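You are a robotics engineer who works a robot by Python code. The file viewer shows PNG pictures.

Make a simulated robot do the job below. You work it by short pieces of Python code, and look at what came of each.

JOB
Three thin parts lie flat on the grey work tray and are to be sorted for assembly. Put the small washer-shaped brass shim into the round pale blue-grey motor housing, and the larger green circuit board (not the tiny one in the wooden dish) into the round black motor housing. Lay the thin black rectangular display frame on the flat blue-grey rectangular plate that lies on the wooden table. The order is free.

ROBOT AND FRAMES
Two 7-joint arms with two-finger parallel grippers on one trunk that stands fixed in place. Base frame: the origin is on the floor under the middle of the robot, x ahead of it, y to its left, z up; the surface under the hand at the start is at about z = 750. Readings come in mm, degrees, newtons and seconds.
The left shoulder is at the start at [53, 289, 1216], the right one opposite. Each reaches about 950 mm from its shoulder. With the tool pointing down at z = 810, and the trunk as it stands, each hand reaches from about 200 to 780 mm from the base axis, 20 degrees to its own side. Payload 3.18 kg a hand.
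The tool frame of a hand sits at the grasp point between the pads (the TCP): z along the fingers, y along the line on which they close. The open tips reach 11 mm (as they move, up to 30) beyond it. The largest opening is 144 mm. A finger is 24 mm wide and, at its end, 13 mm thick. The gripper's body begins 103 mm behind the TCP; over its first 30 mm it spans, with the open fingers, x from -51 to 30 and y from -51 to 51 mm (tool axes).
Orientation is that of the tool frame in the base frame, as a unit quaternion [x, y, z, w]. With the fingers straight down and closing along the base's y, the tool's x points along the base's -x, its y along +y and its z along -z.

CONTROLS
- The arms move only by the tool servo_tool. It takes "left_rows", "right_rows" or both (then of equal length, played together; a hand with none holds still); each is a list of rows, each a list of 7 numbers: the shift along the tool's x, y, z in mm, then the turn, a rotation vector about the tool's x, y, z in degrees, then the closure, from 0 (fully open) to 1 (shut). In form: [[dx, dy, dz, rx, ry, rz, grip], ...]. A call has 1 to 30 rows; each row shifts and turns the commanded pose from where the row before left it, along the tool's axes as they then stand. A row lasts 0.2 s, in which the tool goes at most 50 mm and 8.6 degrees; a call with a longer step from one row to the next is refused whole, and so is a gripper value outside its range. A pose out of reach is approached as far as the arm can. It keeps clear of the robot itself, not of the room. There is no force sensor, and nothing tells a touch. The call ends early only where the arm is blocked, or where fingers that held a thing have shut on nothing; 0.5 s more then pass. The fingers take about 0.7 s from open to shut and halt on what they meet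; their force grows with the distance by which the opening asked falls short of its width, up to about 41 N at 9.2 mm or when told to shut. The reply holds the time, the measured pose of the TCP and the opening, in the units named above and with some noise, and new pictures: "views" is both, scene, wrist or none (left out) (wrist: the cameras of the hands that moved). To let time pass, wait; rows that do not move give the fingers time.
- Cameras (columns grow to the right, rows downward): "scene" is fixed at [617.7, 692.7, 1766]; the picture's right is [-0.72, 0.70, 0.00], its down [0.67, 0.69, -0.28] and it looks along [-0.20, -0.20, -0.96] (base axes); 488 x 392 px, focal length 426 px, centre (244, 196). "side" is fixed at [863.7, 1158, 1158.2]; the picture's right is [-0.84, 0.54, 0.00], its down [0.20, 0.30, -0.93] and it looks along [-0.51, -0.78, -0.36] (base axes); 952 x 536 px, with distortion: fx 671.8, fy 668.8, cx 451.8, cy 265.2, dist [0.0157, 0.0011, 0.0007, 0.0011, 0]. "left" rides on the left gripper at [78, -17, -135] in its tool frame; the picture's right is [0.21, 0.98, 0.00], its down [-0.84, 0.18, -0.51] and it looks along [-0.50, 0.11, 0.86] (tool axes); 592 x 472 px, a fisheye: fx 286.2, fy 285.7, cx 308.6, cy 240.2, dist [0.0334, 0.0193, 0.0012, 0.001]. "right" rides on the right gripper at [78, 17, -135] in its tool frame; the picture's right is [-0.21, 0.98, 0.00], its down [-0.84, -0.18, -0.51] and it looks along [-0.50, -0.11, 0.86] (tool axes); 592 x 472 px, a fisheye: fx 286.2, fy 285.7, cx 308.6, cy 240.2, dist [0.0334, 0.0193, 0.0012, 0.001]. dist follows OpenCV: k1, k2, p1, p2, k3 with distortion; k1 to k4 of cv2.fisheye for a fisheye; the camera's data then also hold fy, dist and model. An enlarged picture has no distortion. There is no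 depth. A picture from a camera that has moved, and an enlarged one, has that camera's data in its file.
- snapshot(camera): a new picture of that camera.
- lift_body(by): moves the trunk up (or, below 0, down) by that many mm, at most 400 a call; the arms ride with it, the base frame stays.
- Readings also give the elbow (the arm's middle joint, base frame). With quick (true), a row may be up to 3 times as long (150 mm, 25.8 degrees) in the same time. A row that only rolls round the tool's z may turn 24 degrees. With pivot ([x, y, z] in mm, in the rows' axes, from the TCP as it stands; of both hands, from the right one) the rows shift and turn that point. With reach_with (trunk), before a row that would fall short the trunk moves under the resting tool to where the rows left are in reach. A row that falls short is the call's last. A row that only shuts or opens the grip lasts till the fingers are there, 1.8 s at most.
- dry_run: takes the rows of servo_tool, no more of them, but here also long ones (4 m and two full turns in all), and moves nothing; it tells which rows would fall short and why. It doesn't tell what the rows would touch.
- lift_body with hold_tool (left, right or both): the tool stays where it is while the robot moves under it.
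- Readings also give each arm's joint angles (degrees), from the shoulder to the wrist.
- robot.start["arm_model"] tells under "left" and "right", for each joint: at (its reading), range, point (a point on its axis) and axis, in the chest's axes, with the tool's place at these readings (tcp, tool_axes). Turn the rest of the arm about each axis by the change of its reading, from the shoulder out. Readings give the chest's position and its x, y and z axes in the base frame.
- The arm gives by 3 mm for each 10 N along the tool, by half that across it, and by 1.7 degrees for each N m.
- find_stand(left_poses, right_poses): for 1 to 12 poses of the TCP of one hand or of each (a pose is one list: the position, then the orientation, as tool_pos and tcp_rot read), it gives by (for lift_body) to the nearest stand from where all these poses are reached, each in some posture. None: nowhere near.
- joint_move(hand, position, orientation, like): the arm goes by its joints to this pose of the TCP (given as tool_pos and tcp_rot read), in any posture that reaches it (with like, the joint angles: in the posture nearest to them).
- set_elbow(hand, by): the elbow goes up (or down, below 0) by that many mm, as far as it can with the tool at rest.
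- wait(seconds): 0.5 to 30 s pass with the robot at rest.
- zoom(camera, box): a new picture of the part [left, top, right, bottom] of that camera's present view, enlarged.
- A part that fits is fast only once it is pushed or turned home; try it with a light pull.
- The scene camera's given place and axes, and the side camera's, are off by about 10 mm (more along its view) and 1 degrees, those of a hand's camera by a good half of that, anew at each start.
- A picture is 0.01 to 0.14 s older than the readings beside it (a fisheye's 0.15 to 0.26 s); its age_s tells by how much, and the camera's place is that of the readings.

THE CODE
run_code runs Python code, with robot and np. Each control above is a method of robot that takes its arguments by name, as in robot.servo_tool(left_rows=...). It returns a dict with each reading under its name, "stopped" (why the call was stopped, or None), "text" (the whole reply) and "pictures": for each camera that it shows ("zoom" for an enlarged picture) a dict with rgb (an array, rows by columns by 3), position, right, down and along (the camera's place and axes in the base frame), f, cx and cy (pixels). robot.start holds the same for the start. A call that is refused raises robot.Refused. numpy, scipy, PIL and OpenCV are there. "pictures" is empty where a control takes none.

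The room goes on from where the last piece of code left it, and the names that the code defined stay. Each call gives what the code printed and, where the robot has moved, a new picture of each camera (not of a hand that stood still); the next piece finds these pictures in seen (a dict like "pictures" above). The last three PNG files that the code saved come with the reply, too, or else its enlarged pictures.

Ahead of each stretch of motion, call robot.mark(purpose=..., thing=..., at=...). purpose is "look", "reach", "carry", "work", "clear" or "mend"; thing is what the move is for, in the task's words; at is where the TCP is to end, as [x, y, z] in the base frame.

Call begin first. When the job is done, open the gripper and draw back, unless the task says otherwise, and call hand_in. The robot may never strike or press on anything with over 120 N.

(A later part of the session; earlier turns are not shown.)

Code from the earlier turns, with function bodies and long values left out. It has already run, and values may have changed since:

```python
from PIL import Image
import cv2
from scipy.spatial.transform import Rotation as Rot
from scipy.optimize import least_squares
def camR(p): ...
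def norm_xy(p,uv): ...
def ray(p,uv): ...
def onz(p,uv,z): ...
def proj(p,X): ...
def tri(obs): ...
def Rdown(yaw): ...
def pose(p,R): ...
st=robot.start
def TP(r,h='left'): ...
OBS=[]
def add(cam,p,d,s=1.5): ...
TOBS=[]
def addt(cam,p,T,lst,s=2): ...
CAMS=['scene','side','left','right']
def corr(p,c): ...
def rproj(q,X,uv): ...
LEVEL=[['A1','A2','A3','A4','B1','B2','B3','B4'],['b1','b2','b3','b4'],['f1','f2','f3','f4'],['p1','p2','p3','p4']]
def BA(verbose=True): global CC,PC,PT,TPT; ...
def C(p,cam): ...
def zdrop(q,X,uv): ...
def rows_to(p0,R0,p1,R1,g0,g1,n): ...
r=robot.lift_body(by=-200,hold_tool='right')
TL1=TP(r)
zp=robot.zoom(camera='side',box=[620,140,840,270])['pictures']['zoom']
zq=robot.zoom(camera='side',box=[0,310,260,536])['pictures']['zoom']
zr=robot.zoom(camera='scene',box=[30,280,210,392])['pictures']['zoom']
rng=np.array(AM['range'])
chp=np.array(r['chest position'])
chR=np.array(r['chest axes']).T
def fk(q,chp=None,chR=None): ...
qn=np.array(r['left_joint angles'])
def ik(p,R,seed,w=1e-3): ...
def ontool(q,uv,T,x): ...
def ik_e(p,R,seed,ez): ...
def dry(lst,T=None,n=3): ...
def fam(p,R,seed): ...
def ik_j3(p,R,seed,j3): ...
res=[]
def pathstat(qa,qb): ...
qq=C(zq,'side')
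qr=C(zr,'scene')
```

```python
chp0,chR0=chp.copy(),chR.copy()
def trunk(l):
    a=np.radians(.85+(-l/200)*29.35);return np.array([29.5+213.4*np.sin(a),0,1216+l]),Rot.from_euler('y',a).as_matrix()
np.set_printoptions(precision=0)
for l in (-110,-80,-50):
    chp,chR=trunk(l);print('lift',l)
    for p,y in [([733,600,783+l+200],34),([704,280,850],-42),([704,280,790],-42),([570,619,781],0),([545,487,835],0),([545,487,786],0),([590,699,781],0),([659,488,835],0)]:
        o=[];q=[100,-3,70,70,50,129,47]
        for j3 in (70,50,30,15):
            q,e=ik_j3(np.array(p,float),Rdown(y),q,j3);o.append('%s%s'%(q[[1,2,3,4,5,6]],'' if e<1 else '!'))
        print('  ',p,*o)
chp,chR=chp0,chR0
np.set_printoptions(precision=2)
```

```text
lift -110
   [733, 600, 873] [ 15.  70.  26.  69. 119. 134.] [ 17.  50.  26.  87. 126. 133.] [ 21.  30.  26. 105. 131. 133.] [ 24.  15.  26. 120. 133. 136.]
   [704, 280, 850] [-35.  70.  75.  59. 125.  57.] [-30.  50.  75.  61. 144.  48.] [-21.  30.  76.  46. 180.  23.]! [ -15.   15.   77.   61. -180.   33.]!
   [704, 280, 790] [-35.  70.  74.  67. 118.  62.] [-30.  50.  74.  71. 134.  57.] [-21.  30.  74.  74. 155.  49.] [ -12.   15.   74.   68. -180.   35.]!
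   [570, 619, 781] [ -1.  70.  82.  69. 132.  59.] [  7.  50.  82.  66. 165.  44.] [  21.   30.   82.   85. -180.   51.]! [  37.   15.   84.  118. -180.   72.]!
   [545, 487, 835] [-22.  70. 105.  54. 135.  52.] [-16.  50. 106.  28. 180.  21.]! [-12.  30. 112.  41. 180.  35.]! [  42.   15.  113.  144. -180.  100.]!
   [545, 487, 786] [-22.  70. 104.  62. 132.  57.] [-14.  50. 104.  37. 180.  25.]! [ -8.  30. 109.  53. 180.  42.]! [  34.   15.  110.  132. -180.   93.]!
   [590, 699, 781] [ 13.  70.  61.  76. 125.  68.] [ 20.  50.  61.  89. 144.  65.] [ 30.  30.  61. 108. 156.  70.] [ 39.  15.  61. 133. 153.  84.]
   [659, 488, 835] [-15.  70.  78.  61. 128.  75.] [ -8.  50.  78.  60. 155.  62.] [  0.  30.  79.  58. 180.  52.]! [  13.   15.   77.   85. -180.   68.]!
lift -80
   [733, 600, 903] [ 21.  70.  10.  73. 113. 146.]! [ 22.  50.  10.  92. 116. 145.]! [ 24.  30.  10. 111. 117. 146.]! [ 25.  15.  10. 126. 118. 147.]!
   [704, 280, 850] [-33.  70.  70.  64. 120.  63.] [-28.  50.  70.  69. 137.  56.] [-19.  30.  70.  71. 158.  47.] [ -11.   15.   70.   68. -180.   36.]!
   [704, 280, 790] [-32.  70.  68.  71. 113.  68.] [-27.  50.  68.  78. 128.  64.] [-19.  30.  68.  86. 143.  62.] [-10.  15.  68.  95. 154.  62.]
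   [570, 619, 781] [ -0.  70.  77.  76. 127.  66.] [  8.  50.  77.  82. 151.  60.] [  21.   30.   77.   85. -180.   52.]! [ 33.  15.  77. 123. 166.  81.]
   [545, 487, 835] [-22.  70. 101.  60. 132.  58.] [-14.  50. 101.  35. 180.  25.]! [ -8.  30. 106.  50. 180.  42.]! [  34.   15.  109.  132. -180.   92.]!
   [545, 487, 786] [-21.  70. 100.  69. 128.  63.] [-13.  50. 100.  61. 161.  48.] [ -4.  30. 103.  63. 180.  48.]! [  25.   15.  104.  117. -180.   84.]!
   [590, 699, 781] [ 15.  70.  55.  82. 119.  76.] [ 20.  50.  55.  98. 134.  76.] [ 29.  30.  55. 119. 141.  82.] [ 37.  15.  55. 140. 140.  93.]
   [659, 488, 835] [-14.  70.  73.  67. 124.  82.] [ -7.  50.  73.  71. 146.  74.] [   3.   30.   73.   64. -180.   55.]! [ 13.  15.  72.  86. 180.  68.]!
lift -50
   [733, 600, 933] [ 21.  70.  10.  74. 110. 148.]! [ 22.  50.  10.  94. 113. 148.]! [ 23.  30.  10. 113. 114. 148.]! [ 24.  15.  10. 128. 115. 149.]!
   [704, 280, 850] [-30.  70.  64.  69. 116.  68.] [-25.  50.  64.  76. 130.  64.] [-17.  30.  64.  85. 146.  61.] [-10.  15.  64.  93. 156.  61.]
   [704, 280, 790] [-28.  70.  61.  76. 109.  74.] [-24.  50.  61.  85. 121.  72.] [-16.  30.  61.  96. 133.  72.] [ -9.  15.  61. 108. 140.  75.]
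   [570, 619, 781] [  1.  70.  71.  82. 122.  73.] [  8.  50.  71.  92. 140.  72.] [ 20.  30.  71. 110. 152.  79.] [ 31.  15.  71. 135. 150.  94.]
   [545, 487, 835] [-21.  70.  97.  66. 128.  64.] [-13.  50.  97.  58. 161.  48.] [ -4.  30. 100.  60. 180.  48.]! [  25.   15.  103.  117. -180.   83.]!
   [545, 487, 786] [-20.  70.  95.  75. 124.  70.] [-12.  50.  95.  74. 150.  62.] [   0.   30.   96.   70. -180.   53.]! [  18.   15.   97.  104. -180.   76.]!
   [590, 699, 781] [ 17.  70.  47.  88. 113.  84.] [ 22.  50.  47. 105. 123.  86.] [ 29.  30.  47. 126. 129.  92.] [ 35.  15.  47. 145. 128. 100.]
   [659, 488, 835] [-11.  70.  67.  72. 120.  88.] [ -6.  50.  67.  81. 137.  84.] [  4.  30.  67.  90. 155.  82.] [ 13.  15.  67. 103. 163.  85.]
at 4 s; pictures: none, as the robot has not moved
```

```python
from scipy.spatial.transform import Slerp
from scipy.ndimage import gaussian_filter1d
CMD=dict(p=TL1[0].copy(),R=TL1[1],g=0.)
def plan(way,v=42,w=7.5,rnd=12,nmin=2,ease=2.5):
    # way: list of (p,R,g); rounded corners, eased ends
    P=np.array([CMD['p']]+[x[0] for x in way],float);Rs=Rot.concatenate([CMD['R']]+[x[1] for x in way]);G=[CMD['g']]+[x[2] for x in way]
    L=[max(np.linalg.norm(P[i+1]-P[i]),np.degrees((Rs[i].inv()*Rs[i+1]).magnitude())*v/w,1e-3) for i in range(len(way))]
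    S=np.r_[0,np.cumsum(L)];ss=np.linspace(0,S[-1],2001);D=np.stack([np.interp(ss,S,P[:,k]) for k in range(3)],1)
    if len(way)>1 and rnd:
        E=np.r_[2*D[0]-D[:0:-1],D,2*D[-1]-D[-2::-1]];D=gaussian_filter1d(E,rnd/S[-1]*2000,axis=0)[2000:4001]
    for n in range(nmin,31):
        t=np.arange(n)+.5;sp=np.minimum(1,np.minimum(t,n-t)/ease);sp*=S[-1]/sp.sum()
        if sp.max()<=v: break
    s=np.minimum(np.cumsum(sp),S[-1]);sl=Slerp(S,Rs);rows=[];p,R=CMD['p'],CMD['R']
    for x in s:
        pn=np.array([np.interp(x,ss,D[:,k]) for k in range(3)]);Rn=sl(x)
        rows.append([float(a) for a in list(R.inv().apply(pn-p))+list(np.degrees((R.inv()*Rn).as_rotvec()))+[np.interp(x,S,G)]]);p,R=pn,Rn
    return rows,dict(p=p,R=R,g=G[-1])
def report(r):
    p,R=TP(r);print('t',r['t'],'stopped',r['stopped'],'pos',p,'err',p-CMD['p'],'rot err',np.degrees((R*CMD['R'].inv()).as_rotvec()),'w',r['left_gripper_width'],'q',r['left_joint angles'],'elbow',r['left_elbow'],'chest',r['chest position'])
def go(way,**k):
    global r
    rows,end=plan(way,**k);r=robot.servo_tool(left_rows=rows);CMD.update(end);report(r)
    if r['stopped'] or np.linalg.norm(TP(r)[0]-CMD['p'])>5: print(r['text'])
    return r
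def grip(g,n=1):
    global r
    r=robot.servo_tool(left_rows=[[0,0,0,0,0,0,float(x)] for x in np.linspace(CMD['g'],g,n+1)[1:]]);CMD['g']=g;report(r);return r
FC=np.mean([PT['f%d'%i] for i in range(1,5)],0);d=PT['f3']+PT['f4']-PT['f1']-PT['f2'];fy=np.degrees(np.arctan2(d[1],d[0]));print(FC,fy)
way=[([640,620,885],Rdown(fy*.9),.62),([FC[0],FC[1],835],Rdown(fy),.62)]
t=robot.dry_run(left_rows=plan(way,rnd=30)[0])['text'];print(t)
if 'every row' in t:
    robot.mark(purpose='reach',thing='thin black rectangular display frame',at=[float(FC[0]),float(FC[1]),785])
    go(way,rnd=30)
```

```text
[732.63 600.5  762.14] 33.81187015405769
every row is in reach
t 7.8 stopped None pos [733.7 601.  832.7] err [ 1.07  0.5  -2.3 ] rot err [-0.1   0.33  0.01] w 54.0 q [115.3, 8.2, 61.2, 48.0, 60.8, 138.9, 109.5] elbow [508.2, 367.4, 991.7] chest [134.6, -0.4, 1014.5]
at 8 s; pictures: scene, left, side
```

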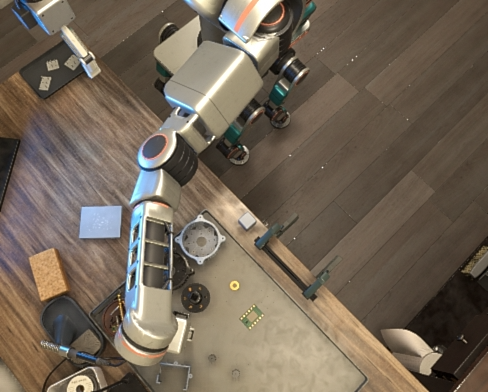

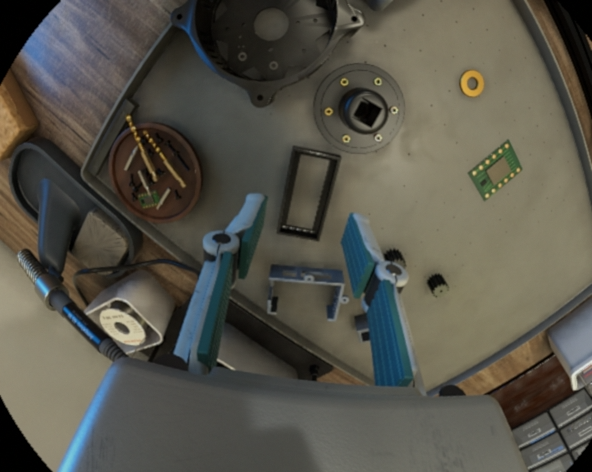

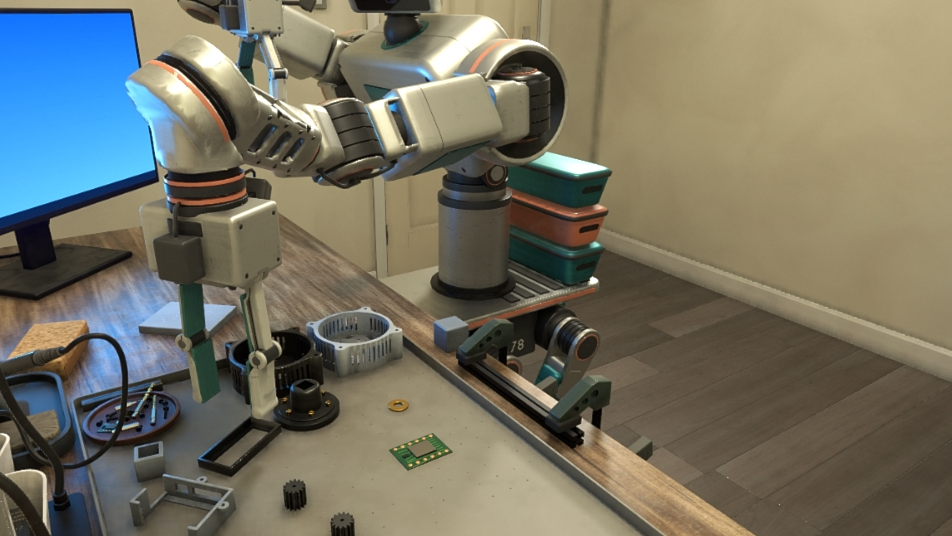

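```python
def Z(cam,box,key=0):
    rr=robot.zoom(camera=cam,box=box);p=rr['pictures']['zoom'];p['key']=key;return p
rr=robot.snapshot(camera='side');print(rr['text'])
TL2=TP(r)
y1=Z('side',[150,325,330,425]);y2=Z('left',[225,130,385,290],2);y3=Z('left',[425,60,545,210],2)
```

```text
taken
at 8 s; pictures: 047_zoom.png, 048_zoom.png, 049_zoom.png
```

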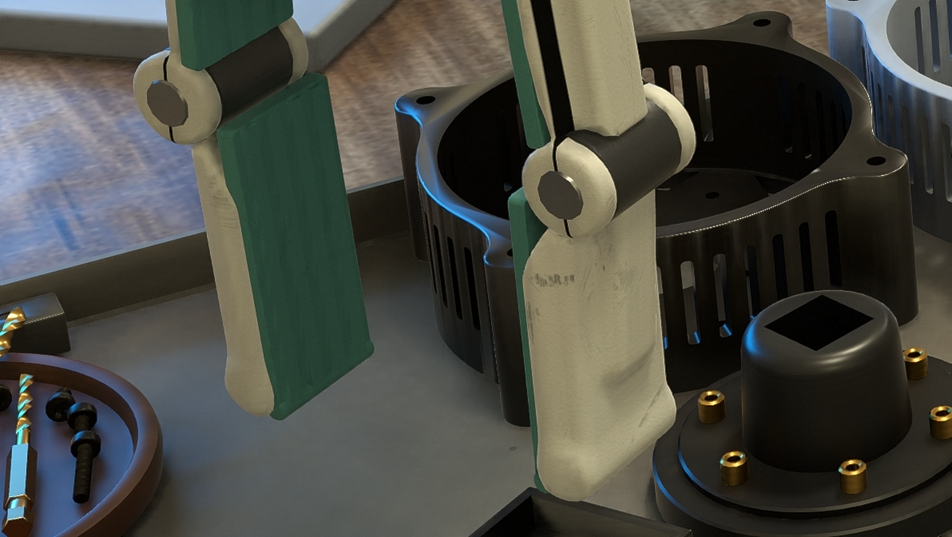

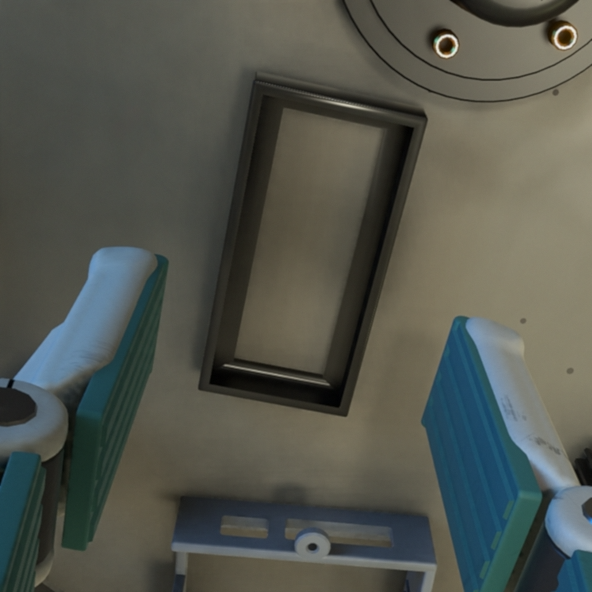

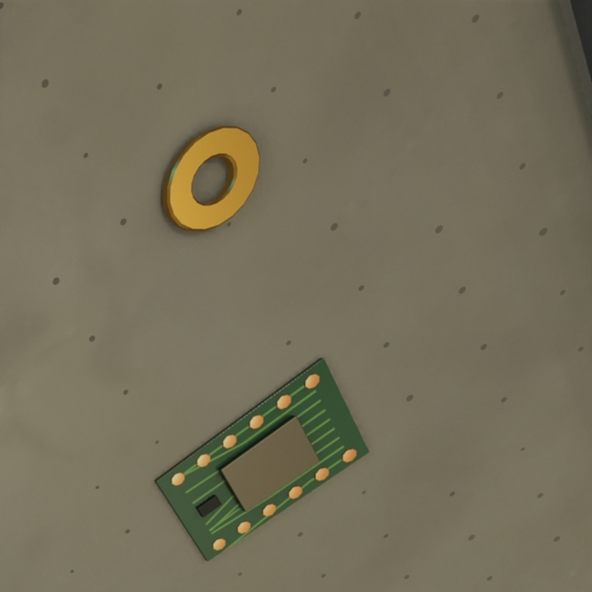

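```python
y4=Z('left',[165,0,375,115],2)
for p in (y2,y3,y4): print(p['position'],p['along']*100)
```

```text
[680.  544.2 967.5] [ 34.82  36.29 -86.43]
[680.  544.2 967.5] [ 34.82  36.29 -86.43]
[680.  544.2 967.5] [ 34.82  36.29 -86.43]
at 8 s; pictures: 050_zoom.png
```

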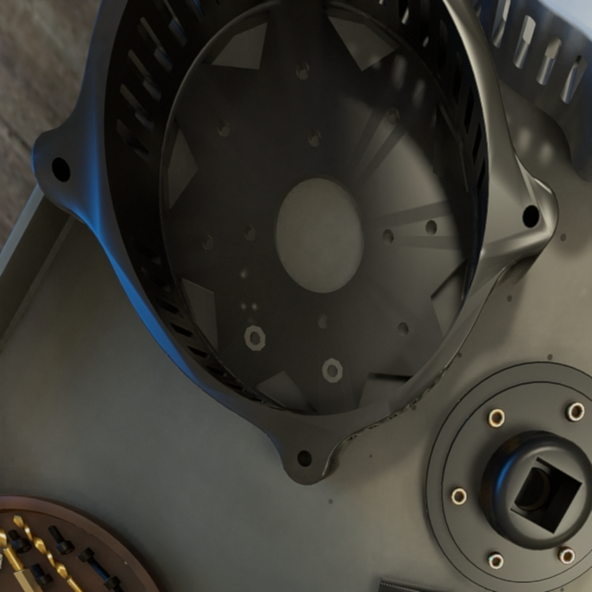

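```python
add('left',y2,dict(f1=(253,80),f2=(428,118),f3=(347,416),f4=(198,389)))
add('left',y3,dict(shim=(214,178),b1=(156,482),b2=(323,359),b3=(368,452),b4=(208,561)))
add('left',y4,dict(B4=(60.5,169),B2=(531,216),B3=(304,458.5)))
TOBS=[o if len(o)>8 else o+(144.,) for o in TOBS]
def addt(cam,p,T,w,lst,s=2):
    for n,sx,sy,uv in lst: TOBS.append((cam,p,T,n,sx,sy,uv,s,w))
addt('side',zp,TL1,144,[('kn',-1,-1,(131,166)),('kn',-1,1,(650,301)),('tip',-1,-1,(146,366)),('tip',1,-1,(201,352)),('tip',-1,1,(569,507))],2.5)
addt('side',y1,TL2,54,[('kn',-1,-1,(165,103)),('kn',-1,1,(558,196)),('tip',-1,-1,(281,419)),('tip',1,-1,(373,352))],2.5)
addt('left',y2,TL2,54,[('tip',1,-1,(167,258)),('tip',1,1,(456,317)),('tip',-1,1,(421,421))],2.5)
def dext(w,L,y0): return np.sqrt(L*L-(w/2+14.3-y0)**2)-np.sqrt(L*L-(86.3-y0)**2)
def BA(verbose=True):
    global CC,PT,TPT,PC
    names=sorted({o[2] for o in OBS})
    P0=np.array([PT[n] if n in PT else tri([(o[1],o[3]) for o in OBS if o[2]==n])[0] for n in names])
    key=lambda cam,p:(cam,p.get('key',0))
    keys=sorted({key(o[0],o[1]) for o in OBS+TOBS if o[0]=='left'})
    nx=[norm_xy(o[1],o[3])[0] for o in OBS];nt=[norm_xy(o[1],o[6])[0] for o in TOBS]
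    def unpack(x):
        return dict(zip(CAMS,x[:24].reshape(4,6))),dict(tip=x[24:27],kn=x[27:30],arc=x[30:32]),dict(zip(keys,x[32:32+6*len(keys)].reshape(-1,6))),dict(zip(names,x[32+6*len(keys):].reshape(-1,3)))
    def res(x):
        cc,tp,pc,pt=unpack(x);r=[];cache={}
        def Q(cam,p,pose_noise=True):
            k=(id(p),pose_noise)
            if k not in cache:
                c=cc[cam]+(pc[key(cam,p)] if cam=='left' and pose_noise else 0);cache[k]=corr(p,c)
            return cache[k]
        for o,u in zip(OBS,nx): r+=list(rproj(Q(o[0],o[1]),pt[o[2]],u)/o[4])
        for o,u in zip(TOBS,nt):
            X=o[2][0]+o[2][1].apply((tp[o[3]]+[0,o[8]/2-72,dext(o[8],*tp['arc'])])*[o[4],o[5],1]);r+=list(rproj(Q(o[0],o[1],False),X,u)/o[7])
        for c in CAMS:
            s=np.array([.7,.7,.7,7,7,12]) if c in('scene','side') else np.array([.4,.4,.4,4,4,6]);r+=list(cc[c]/s)
        for k in keys: r+=list(pc[k]/[.06,.06,.06,.3,.3,.3])
        r+=list((tp['tip']-[11,72,10.5])/[2,.5,.7]);r+=list((tp['arc']-[74,36.5])/[6,2])
        for g in LEVEL:
            z=np.array([pt[n][2] for n in g if n in pt]);r+=list((z-z.mean())/.25)
        return np.array(r)
    x0=np.r_[np.concatenate([CC[c] for c in CAMS]),TPT['tip'],TPT['kn'],74,36.5,np.zeros(6*len(keys)),P0.ravel()]
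    s=least_squares(res,x0,loss='soft_l1',x_scale='jac',max_nfev=25)
    CC,TPT,PC,PT=unpack(s.x);r=res(s.x)
    cov=np.linalg.inv(s.jac.T@s.jac);sd=unpack(np.sqrt(np.diag(cov)))
    if verbose:
        for c in CAMS: print(c,CC[c],sd[0][c])
        print(TPT,PC)
        for n in names: print(n,PT[n],sd[3][n])
    print('rms',np.sqrt(np.mean(r**2)))
    for i,o in enumerate(OBS+TOBS):
        if np.abs(r[2*i:2*i+2]).max()>2: print('big',o[0],o[2] if i<len(OBS) else o[3:7],r[2*i:2*i+2])
BA()
ext=lambda w: 11+dext(w,*TPT['arc'])
print([(w,round(ext(w),2)) for w in (0,22,30,36,44,54)])
```

```text
scene [  0.35   0.23  -0.42  -0.44  -3.24 -20.14] [0.15 0.18 0.07 3.13 2.45 1.43]
side [ 0.16  0.84 -0.01  0.99  9.04 -6.35] [0.07 0.05 0.04 0.8  1.28 0.51]
left [-0.22  0.22 -0.07  1.32 -3.02 -9.11] [0.1  0.08 0.08 0.34 0.49 0.73]
right [ 0.28 -0.07 -0.1   4.   -2.15 -0.11] [0.25 0.18 0.21 2.19 2.43 2.63]
{'tip': array([12.08, 72.86, 10.5 ]), 'kn': array([ 13.99,  86.55, -50.81]), 'arc': array([74.29, 36.58])} {('left', 0): array([-0.02,  0.01, -0.01, -0.02,  0.06,  0.01]), ('left', 2): array([ 0.02,  0.01,  0.01,  0.07, -0.11, -0.2 ])}
A1 [521.37 447.62 789.29] [0.41 0.58 0.85]
A2 [517.35 523.32 789.31] [0.42 0.55 0.85]
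A3 [592.91 527.24 789.24] [0.39 0.55 0.85]
A4 [596.63 451.56 789.27] [0.4  0.57 0.85]
B1 [619.35 452.4  789.21] [0.41 0.6  0.85]
B2 [623.47 528.21 789.24] [0.34 0.46 0.85]
B3 [698.85 523.99 789.23] [0.32 0.48 0.86]
B4 [694.75 448.86 789.27] [0.33 0.57 0.86]
b1 [615.95 682.36 753.23] [0.37 0.48 0.88]
b2 [566.09 682.31 753.33] [0.38 0.47 0.88]
b3 [566.07 718.07 753.19] [0.4  0.47 0.88]
b4 [615.83 718.14 753.22] [0.38 0.48 0.88]
f1 [712.37 564.74 761.16] [0.33 0.48 0.9 ]
f2 [691.14 595.79 761.28] [0.34 0.49 0.91]
f3 [754.03 638.14 761.06] [0.34 0.5  0.91]
f4 [774.9  606.73 761.1 ] [0.33 0.48 0.91]
p1 [714.42 218.32 760.7 ] [0.64 1.15 1.03]
p2 [640.8  284.9  760.71] [0.65 1.08 1.03]
p3 [693.35 343.44 760.68] [0.59 1.02 1.02]
p4 [767.   277.01 760.67] [0.6  1.1  1.03]
shim [570.75 619.96 755.08] [0.36 0.45 0.87]
rms 0.44541488551526137
[(0, np.float64(26.67)), (22, np.float64(29.23)), (30, np.float64(29.74)), (36, np.float64(29.97)), (44, np.float64(30.09)), (54, np.float64(29.94))]
at 8 s; pictures: none, as the robot has not moved
```

```python
go([([732.4,600.9,786],Rdown(33.9),.62)],v=18)
T=TP(r)
y5=Z('side',[170,380,330,490])
```

```text
t 9.4 stopped None pos [733.  602.2 789.1] err [0.6 1.3 3.1] rot err [0.73 0.34 0.07] w 54.0 q [110.3, 7.7, 60.7, 49.7, 67.5, 134.2, 113.1] elbow [507.6, 363.5, 964.4] chest [133.8, -0.1, 1015.9]
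at 9 s; pictures: scene, left, side, 052_zoom.png
```

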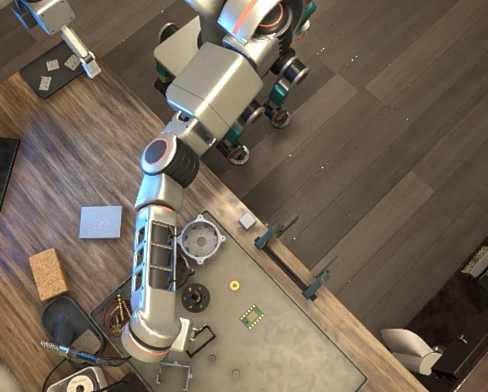

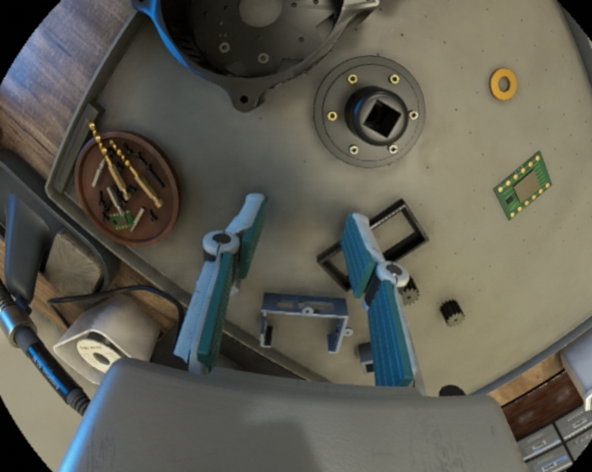

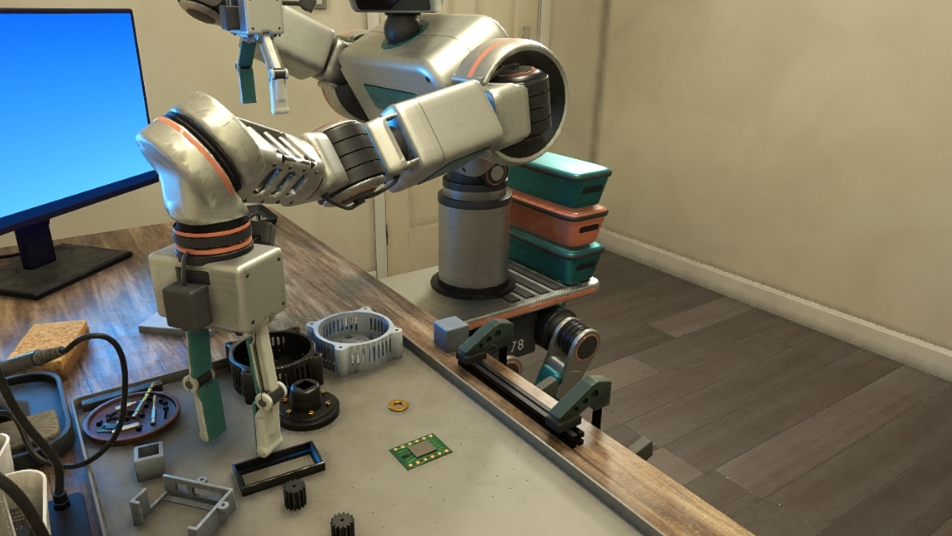

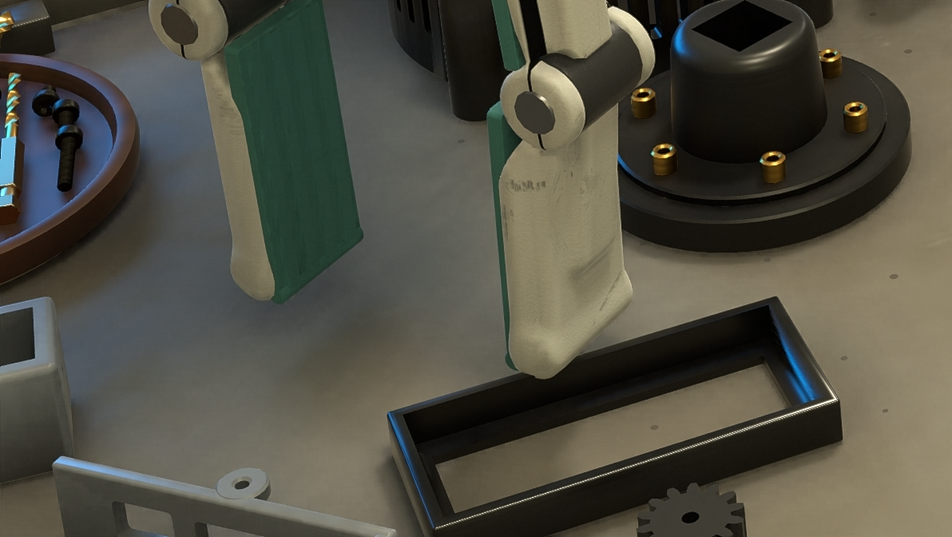

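```python
q5=C(y5,'side')
F=np.array([onz(q5,uv,761.15) for uv in [(777,296),(839,400),(433,531),(387,410)]]);print(F,[np.linalg.norm(F[i]-F[i-1]) for i in range(4)])
print('in tool',T[1].inv().apply(F-T[0]))
y6=Z('left',[300,180,470,340],3);y7=Z('side',[210,415,370,525])
```

```text
[[675.9  638.35 761.15]
 [678.93 675.49 761.15]
 [754.52 670.26 761.15]
 [751.17 631.71 761.15]] [np.float64(75.56151279869694), np.float64(37.26683415513204), np.float64(75.76481048229563), np.float64(38.69291834798909)]
in tool [[ 27.22  61.49  28.75]
 [  3.95  90.59  29.21]
 [-55.81  44.03  28.69]
 [-31.5   13.93  28.22]]
at 9 s; pictures: 054_zoom.png, 055_zoom.png
```

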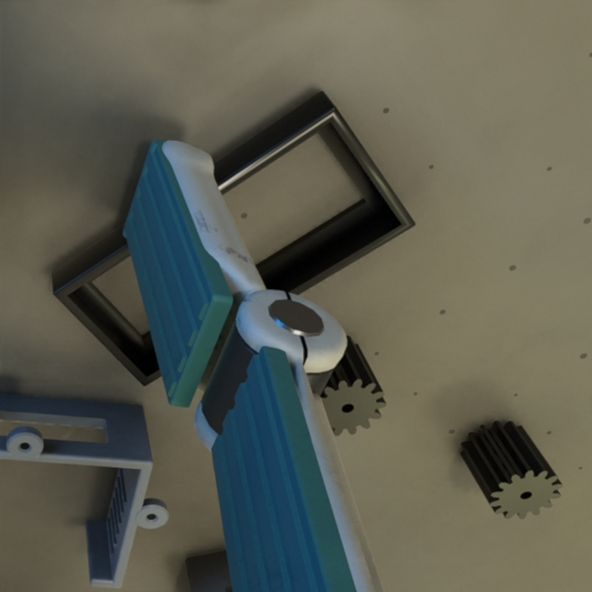

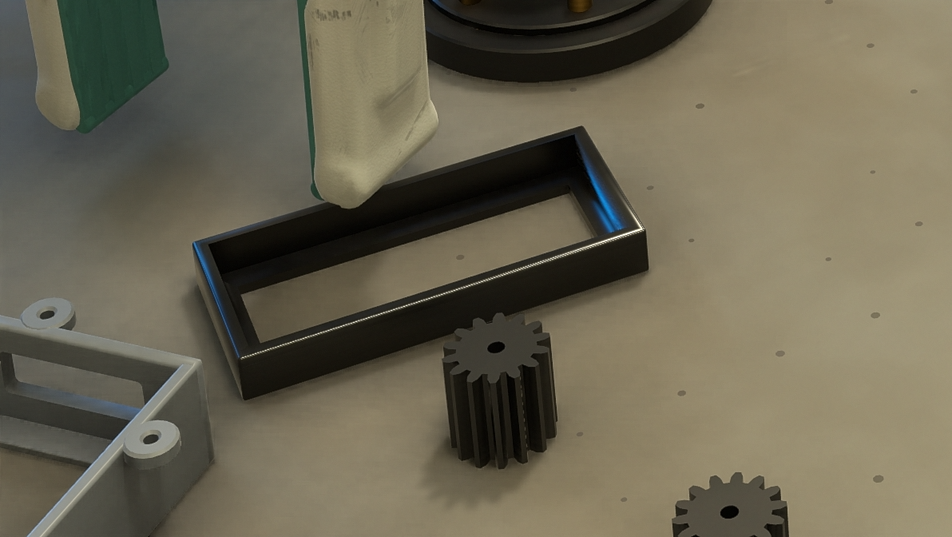

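```python
q6=C(y6,'left');q7=C(y7,'side')
print('gear',tri([(q6,(348,408)),(q7,(496,347))]),'gear2',tri([(q6,(526,495)),(q7,(730,512))]))
for a,b in [((334,108),(583,126)),((415,224),(646,229)),((53,292),(192,241))]: print(tri([(q6,a),(q7,b)]))
print('bracket',tri([(q6,(152,462)),(q7,(196,360))]))
for n,uv,x in [('kn',(178,24),-14),('kn',(534,112),-14),('tip',(280,303),-12),('tip',(363,237),12)]: print(n,ontool(q5,uv,T,x))
```

```text
gear (array([718.6 , 703.68, 770.93]), [np.float64(0.02538754588096091), np.float64(0.025387545881004857)]) gear2 (array([701.74, 763.44, 771.08]), [np.float64(0.11499797659866758), np.float64(0.11499797659890128)])
(array([676.17, 638.87, 761.46]), [np.float64(0.1059215756845842), np.float64(0.10592157568467309)])
(array([678.93, 676.  , 761.66]), [np.float64(0.02077481732655799), np.float64(0.02077481732656841)])
(array([751.34, 632.22, 761.3 ]), [np.float64(0.012248681373272622), np.float64(0.012248681373228045)])
bracket (array([763.9 , 681.67, 773.41]), [np.float64(0.208830023397587), np.float64(0.20883002339766224)])
kn [-14.   -41.01 -33.21]
kn [-14.    42.08 -32.97]
tip [-12.   -28.34  28.29]
tip [ 12.   -27.86  27.95]
at 9 s; pictures: none, as the robot has not moved
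```

```python
robot.mark(purpose='mend',thing='thin black rectangular display frame',at=[701,653,785])
go([([732.4,600.9,810],Rdown(33.9),.62),([700.5,653,812],Rdown(-4.6),.65),([700.5,653,803],Rdown(-4.6),.65)],v=30,w=8,rnd=4,ease=2)
T=TP(r)
y8=Z('side',[200,400,380,525]);y9=Z('left',[225,130,385,290],4)
```

```text
t 11.7 stopped None pos [700.8 654.8 802.3] err [ 0.3  1.8 -0.7] rot err [0.12 0.22 0.01] w 50.8 q [114.5, 11.4, 68.3, 50.2, 61.7, 130.3, 69.9] elbow [505.0, 387.2, 983.3] chest [135.2, -0.2, 1015.2]
at 12 s; pictures: scene, left, side, 057_zoom.png, 058_zoom.png
```

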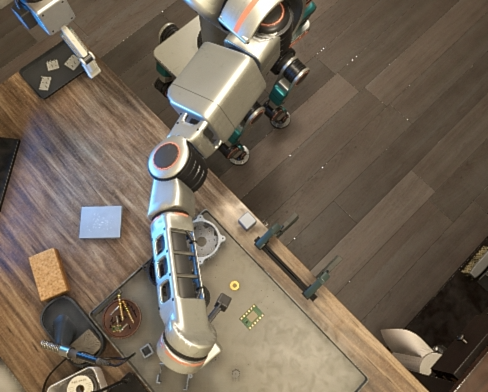

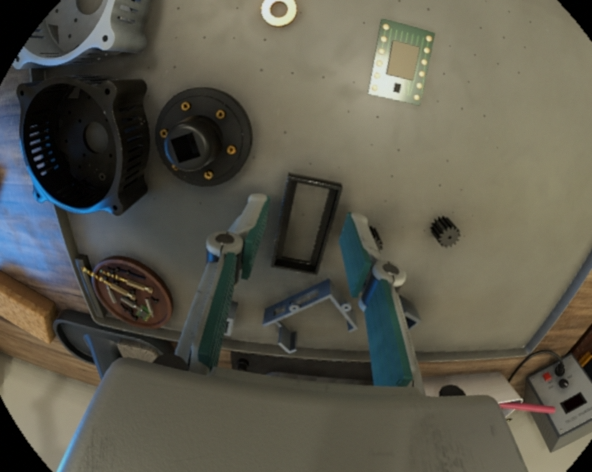

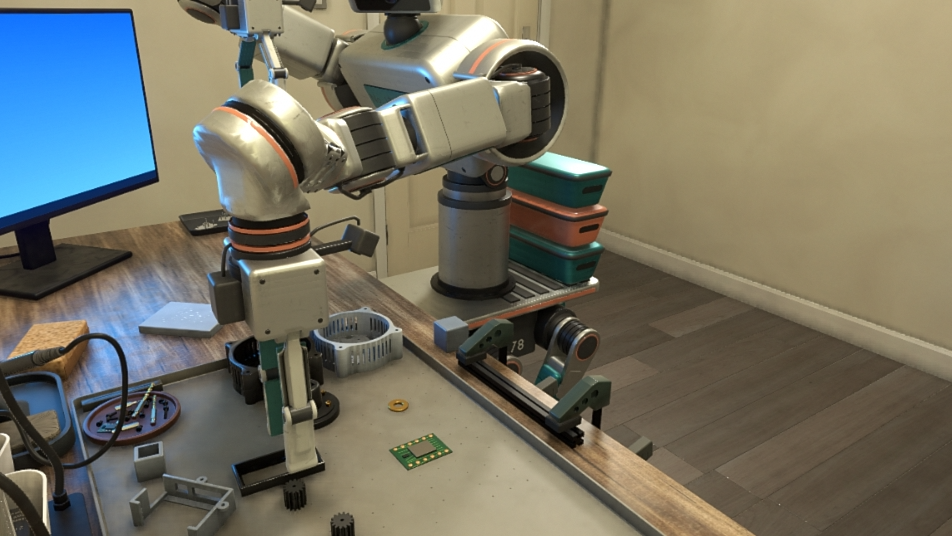

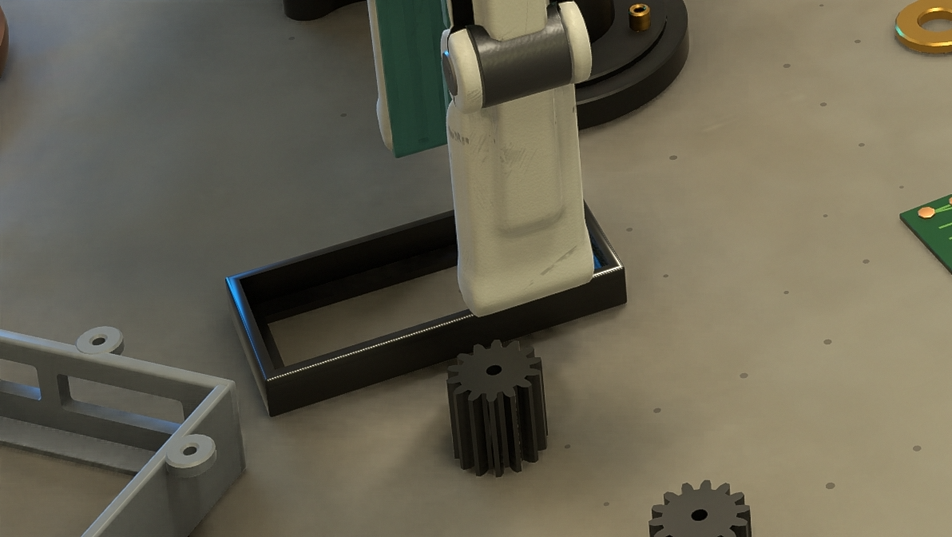

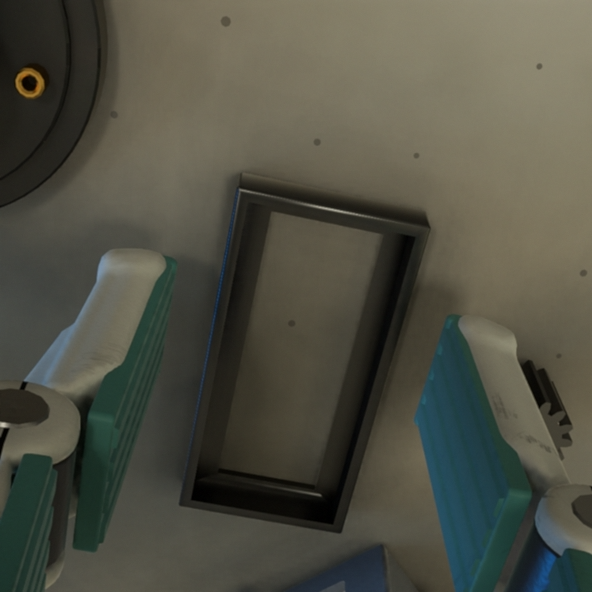

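```python
q9=C(y9,'left')
F=np.array([onz(q9,uv,761.2) for uv in [(237,186),(430,227),(341,533),(179,505)]]);Ft=T[1].inv().apply(F-T[0]);print(F,Ft)
if abs(Ft[:,1].mean())<2.5:
    go([([700.3,651.8,785],Rdown(-4.6),.65)],v=8,ease=1.5)
    T=TP(r);y8=Z('side',[200,400,380,525])
```

```text
[[675.93 639.13 761.2 ]
 [679.07 676.64 761.2 ]
 [754.06 670.64 761.2 ]
 [750.99 633.22 761.2 ]] [[ 23.37 -17.68  41.16]
 [ 23.23  19.95  41.23]
 [-52.    19.97  40.93]
 [-51.92 -17.58  40.86]]
t 12.8 stopped None pos [700.7 650.9 783.8] err [ 0.4 -0.9 -1.2] rot err [0.12 0.22 0.13] w 50.8 q [112.6, 10.9, 68.5, 51.0, 64.1, 128.8, 71.0] elbow [502.3, 386.0, 971.6] chest [135.3, -0.2, 1015.2]
at 13 s; pictures: scene, left, side, 061_zoom.png
```

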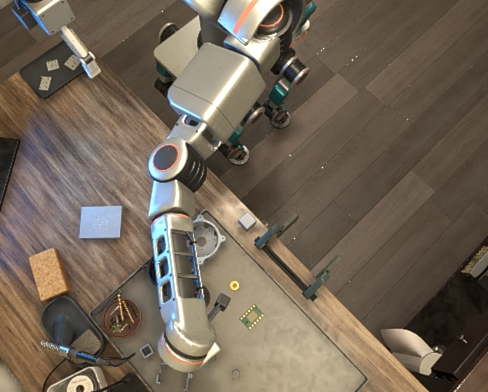

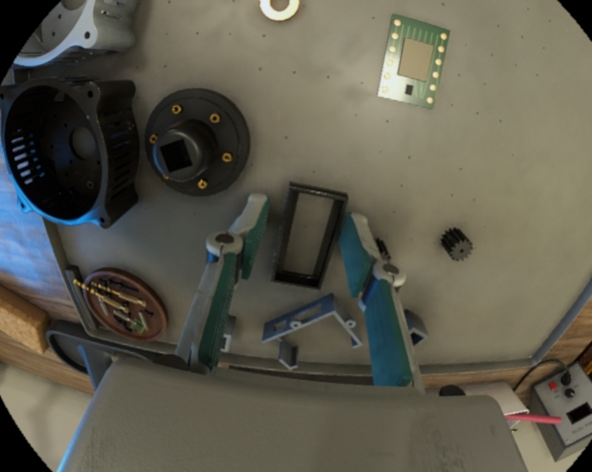

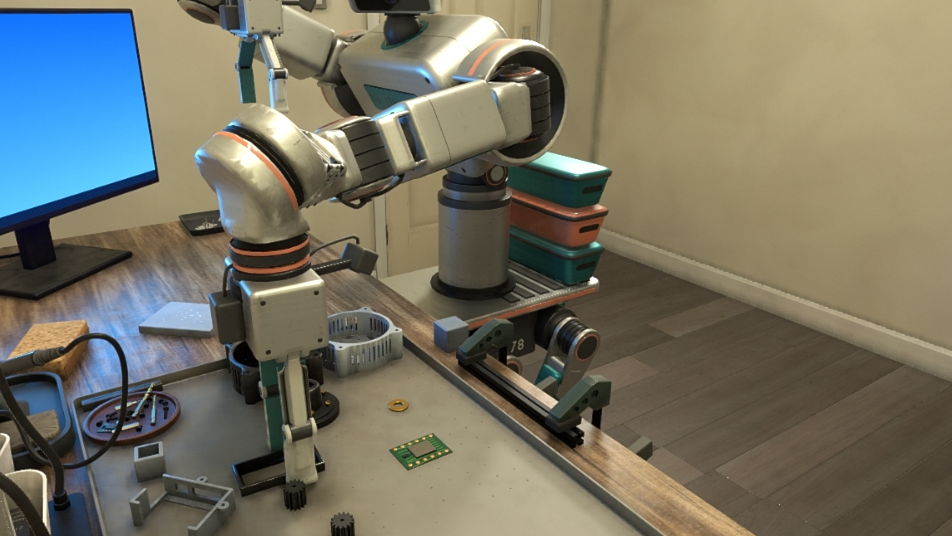

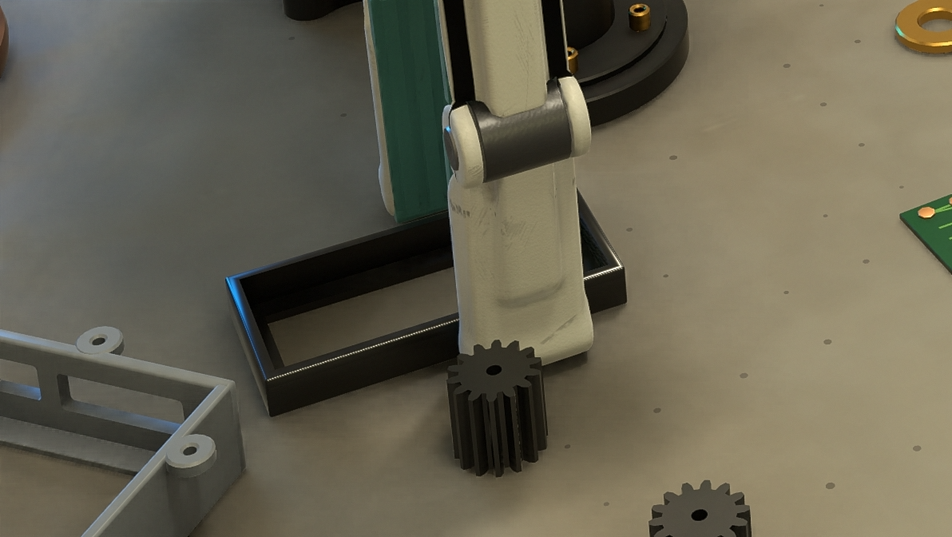

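```python
grip(1-31.5/144,2)
Tg=TP(r)
y9=Z('left',[225,150,385,310],5)
for way in ([([700.3,651.8,850],Rdown(-4.6),CMD['g']),([700,560,850],Rdown(-15),CMD['g']),([695,500,850],Rdown(-20),CMD['g'])],):
    print(robot.dry_run(left_rows=plan(way)[0])['text'])
print(robot.find_stand(left_poses=[pose([693,290,795],Rdown(-42))])['text'])
```

```text
t 13.8 stopped None pos [700.4 651.5 782.9] err [ 0.1 -0.3 -2.1] rot err [0.12 0.11 0.13] w 37.9 q [112.6, 10.9, 68.6, 51.1, 64.1, 128.7, 70.9] elbow [502.3, 386.0, 971.6] chest [135.3, -0.2, 1015.2]
every row is in reach
by: 0.0
at 14 s; pictures: scene, left, side, 064_zoom.png
```

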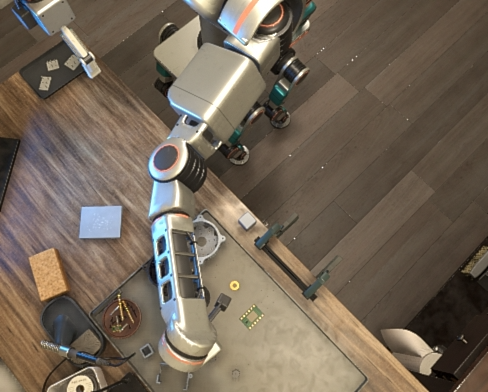

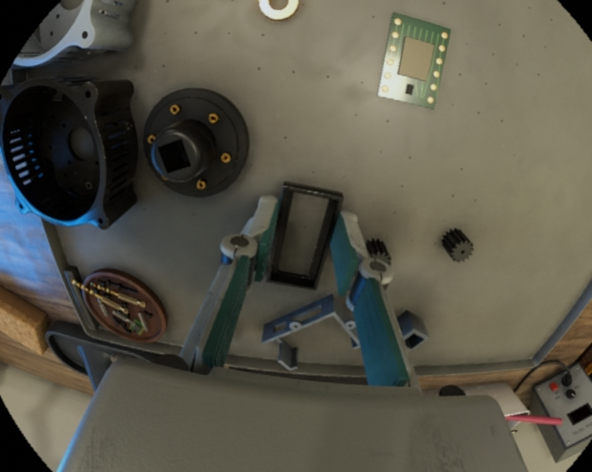

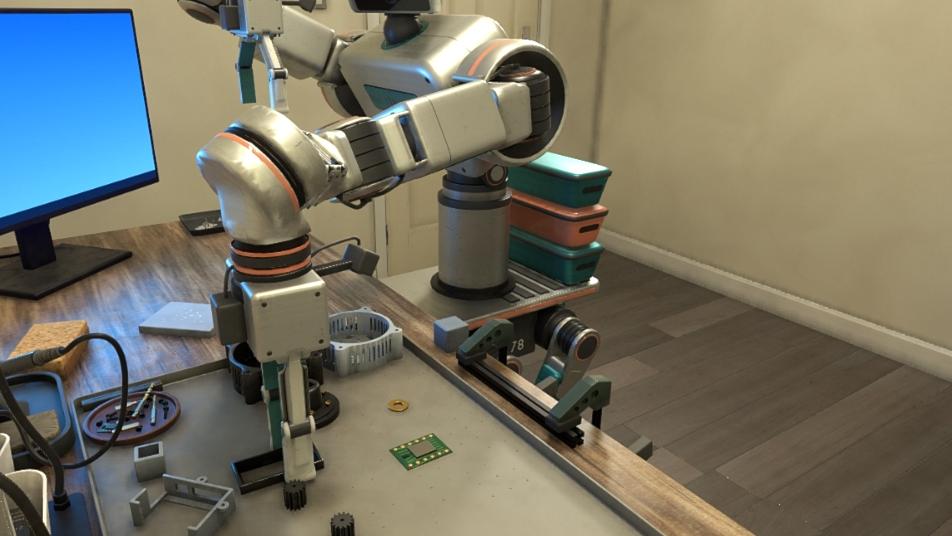

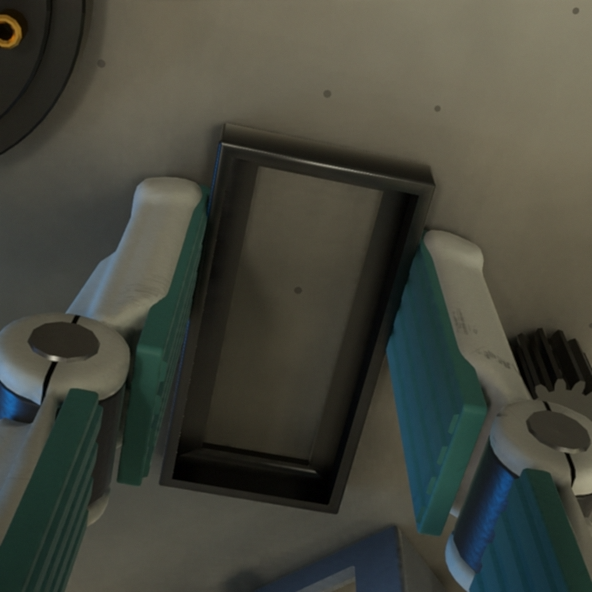

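```python
robot.mark(purpose='carry',thing='thin black rectangular display frame',at=[693,290,792])
g=CMD['g']
go([([700.3,651.8,850],Rdown(-4.6),g),([695,525,850],Rdown(-20),g)],v=36,rnd=14)
if r['left_gripper_width']>35:
    r=robot.lift_body(by=170,hold_tool='both');print(r['text'])
    chp=np.array(r['chest position']);chR=np.array(r['chest axes']).T
    report(r)
    way=[([694,390,850],Rdown(-35),g),([693.3,290.5,830],Rdown(-42.1),g),([693.3,290.5,792],Rdown(-42.1),g)]
    print(robot.dry_run(left_rows=plan(way)[0])['text'],len(plan(way)[0]))
```

```text
t 16.5 stopped None pos [696.  526.4 847.8] err [ 1.   1.4 -2.2] rot err [-0.09  0.13  0.3 ] w 37.9 q [113.1, -7.5, 62.8, 72.9, 44.9, 148.1, 39.3] elbow [515.7, 267.2, 977.5] chest [134.9, -0.2, 1015.7]
t: 19.8
left_tool_pos: [694.6, 527.2, 847.1]
left_tcp_rot: [0.171, 0.985, -0.001, -0.001]
left_gripper_width: 37.9
left_joint angles: [74.2, 6.3, 55.1, 36.1, 91.3, 116.8, 86.3]
left_elbow: [406.7, 355.4, 1091.8]
right_tool_pos: [494.1, 35.1, 1005.7]
right_tcp_rot: [0.0, 1.0, 0.0, 0.001]
right_gripper_width: 143.7
right_joint angles: [105.2, 5.5, -94.0, 88.1, -110.9, 106.3, -131.8]
right_elbow: [415.1, -289.3, 1260.5]
trunk travel left (down, up): [-266.0, 104.0]
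chest position: [40.1, 0.6, 1185.8]
chest axes: [[0.999, 0.0, -0.0445], [0.0, 1.0, 0.0], [0.0445, 0.0, 0.999]]
t 19.8 stopped None pos [694.6 527.2 847.1] err [-0.4  2.2 -2.9] rot err [-0.09  0.13  0.3 ] w 37.9 q [74.2, 6.3, 55.1, 36.1, 91.3, 116.8, 86.3] elbow [406.7, 355.4, 1091.8] chest [40.1, 0.6, 1185.8]
every row is in reach 9
at 20 s; pictures: scene, left, side
```

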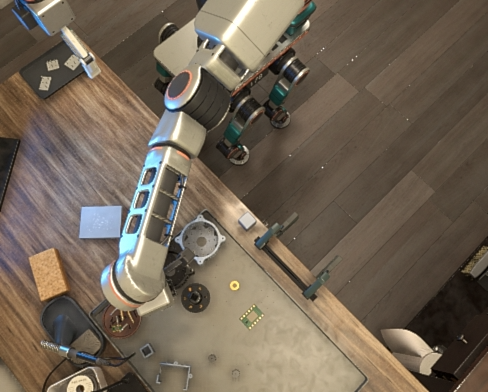

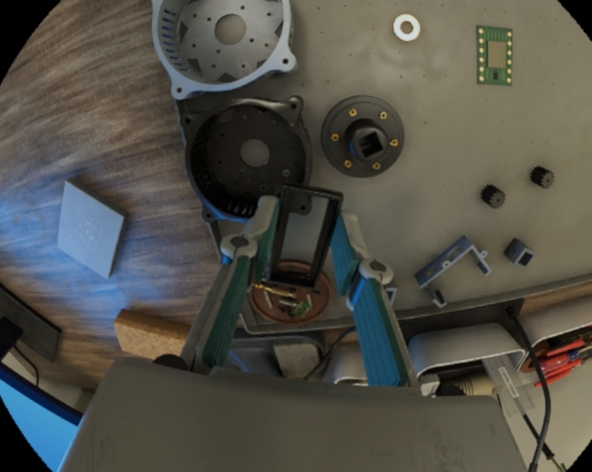

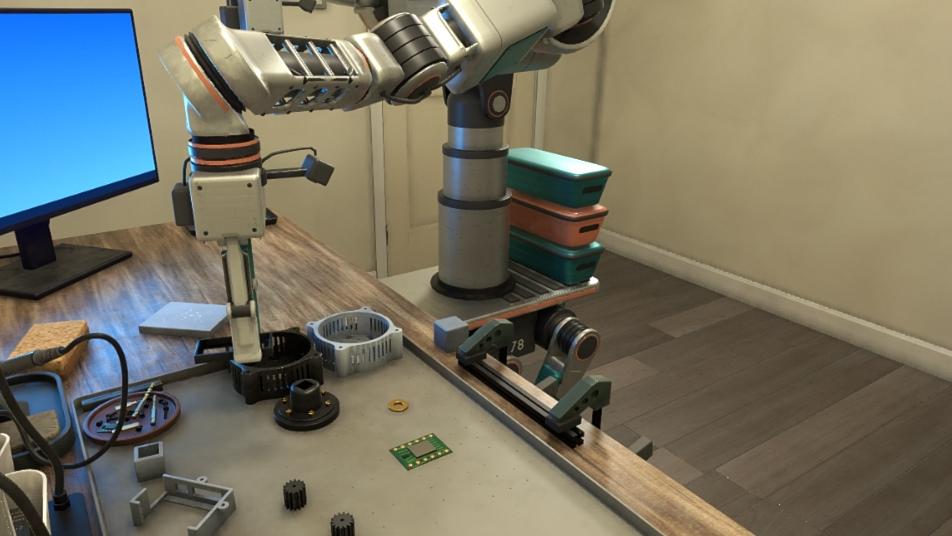

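```python
ya=Z('left',[45,165,165,290],6);yb=Z('left',[380,0,530,110],6)
go([([694,390,850],Rdown(-35),g),([693.3,289.5,835],Rdown(-42.3),g),([693.3,289.5,803],Rdown(-42.3),g)],v=36)
T=TP(r)
yc=Z('side',[110,260,270,360]);yd=Z('left',[215,140,395,320],7)
```

```text
t 23.0 stopped None pos [693.2 290.4 801. ] err [-0.1  0.9 -2. ] rot err [-0.13  0.3  -0.15] w 37.9 q [55.2, -7.6, 16.1, 55.4, 112.3, 134.2, 78.8] elbow [366.6, 249.1, 988.7] chest [39.9, 0.6, 1185.6]
at 23 s; pictures: scene, left, side, 073_zoom.png, 075_zoom.png, 076_zoom.png
```

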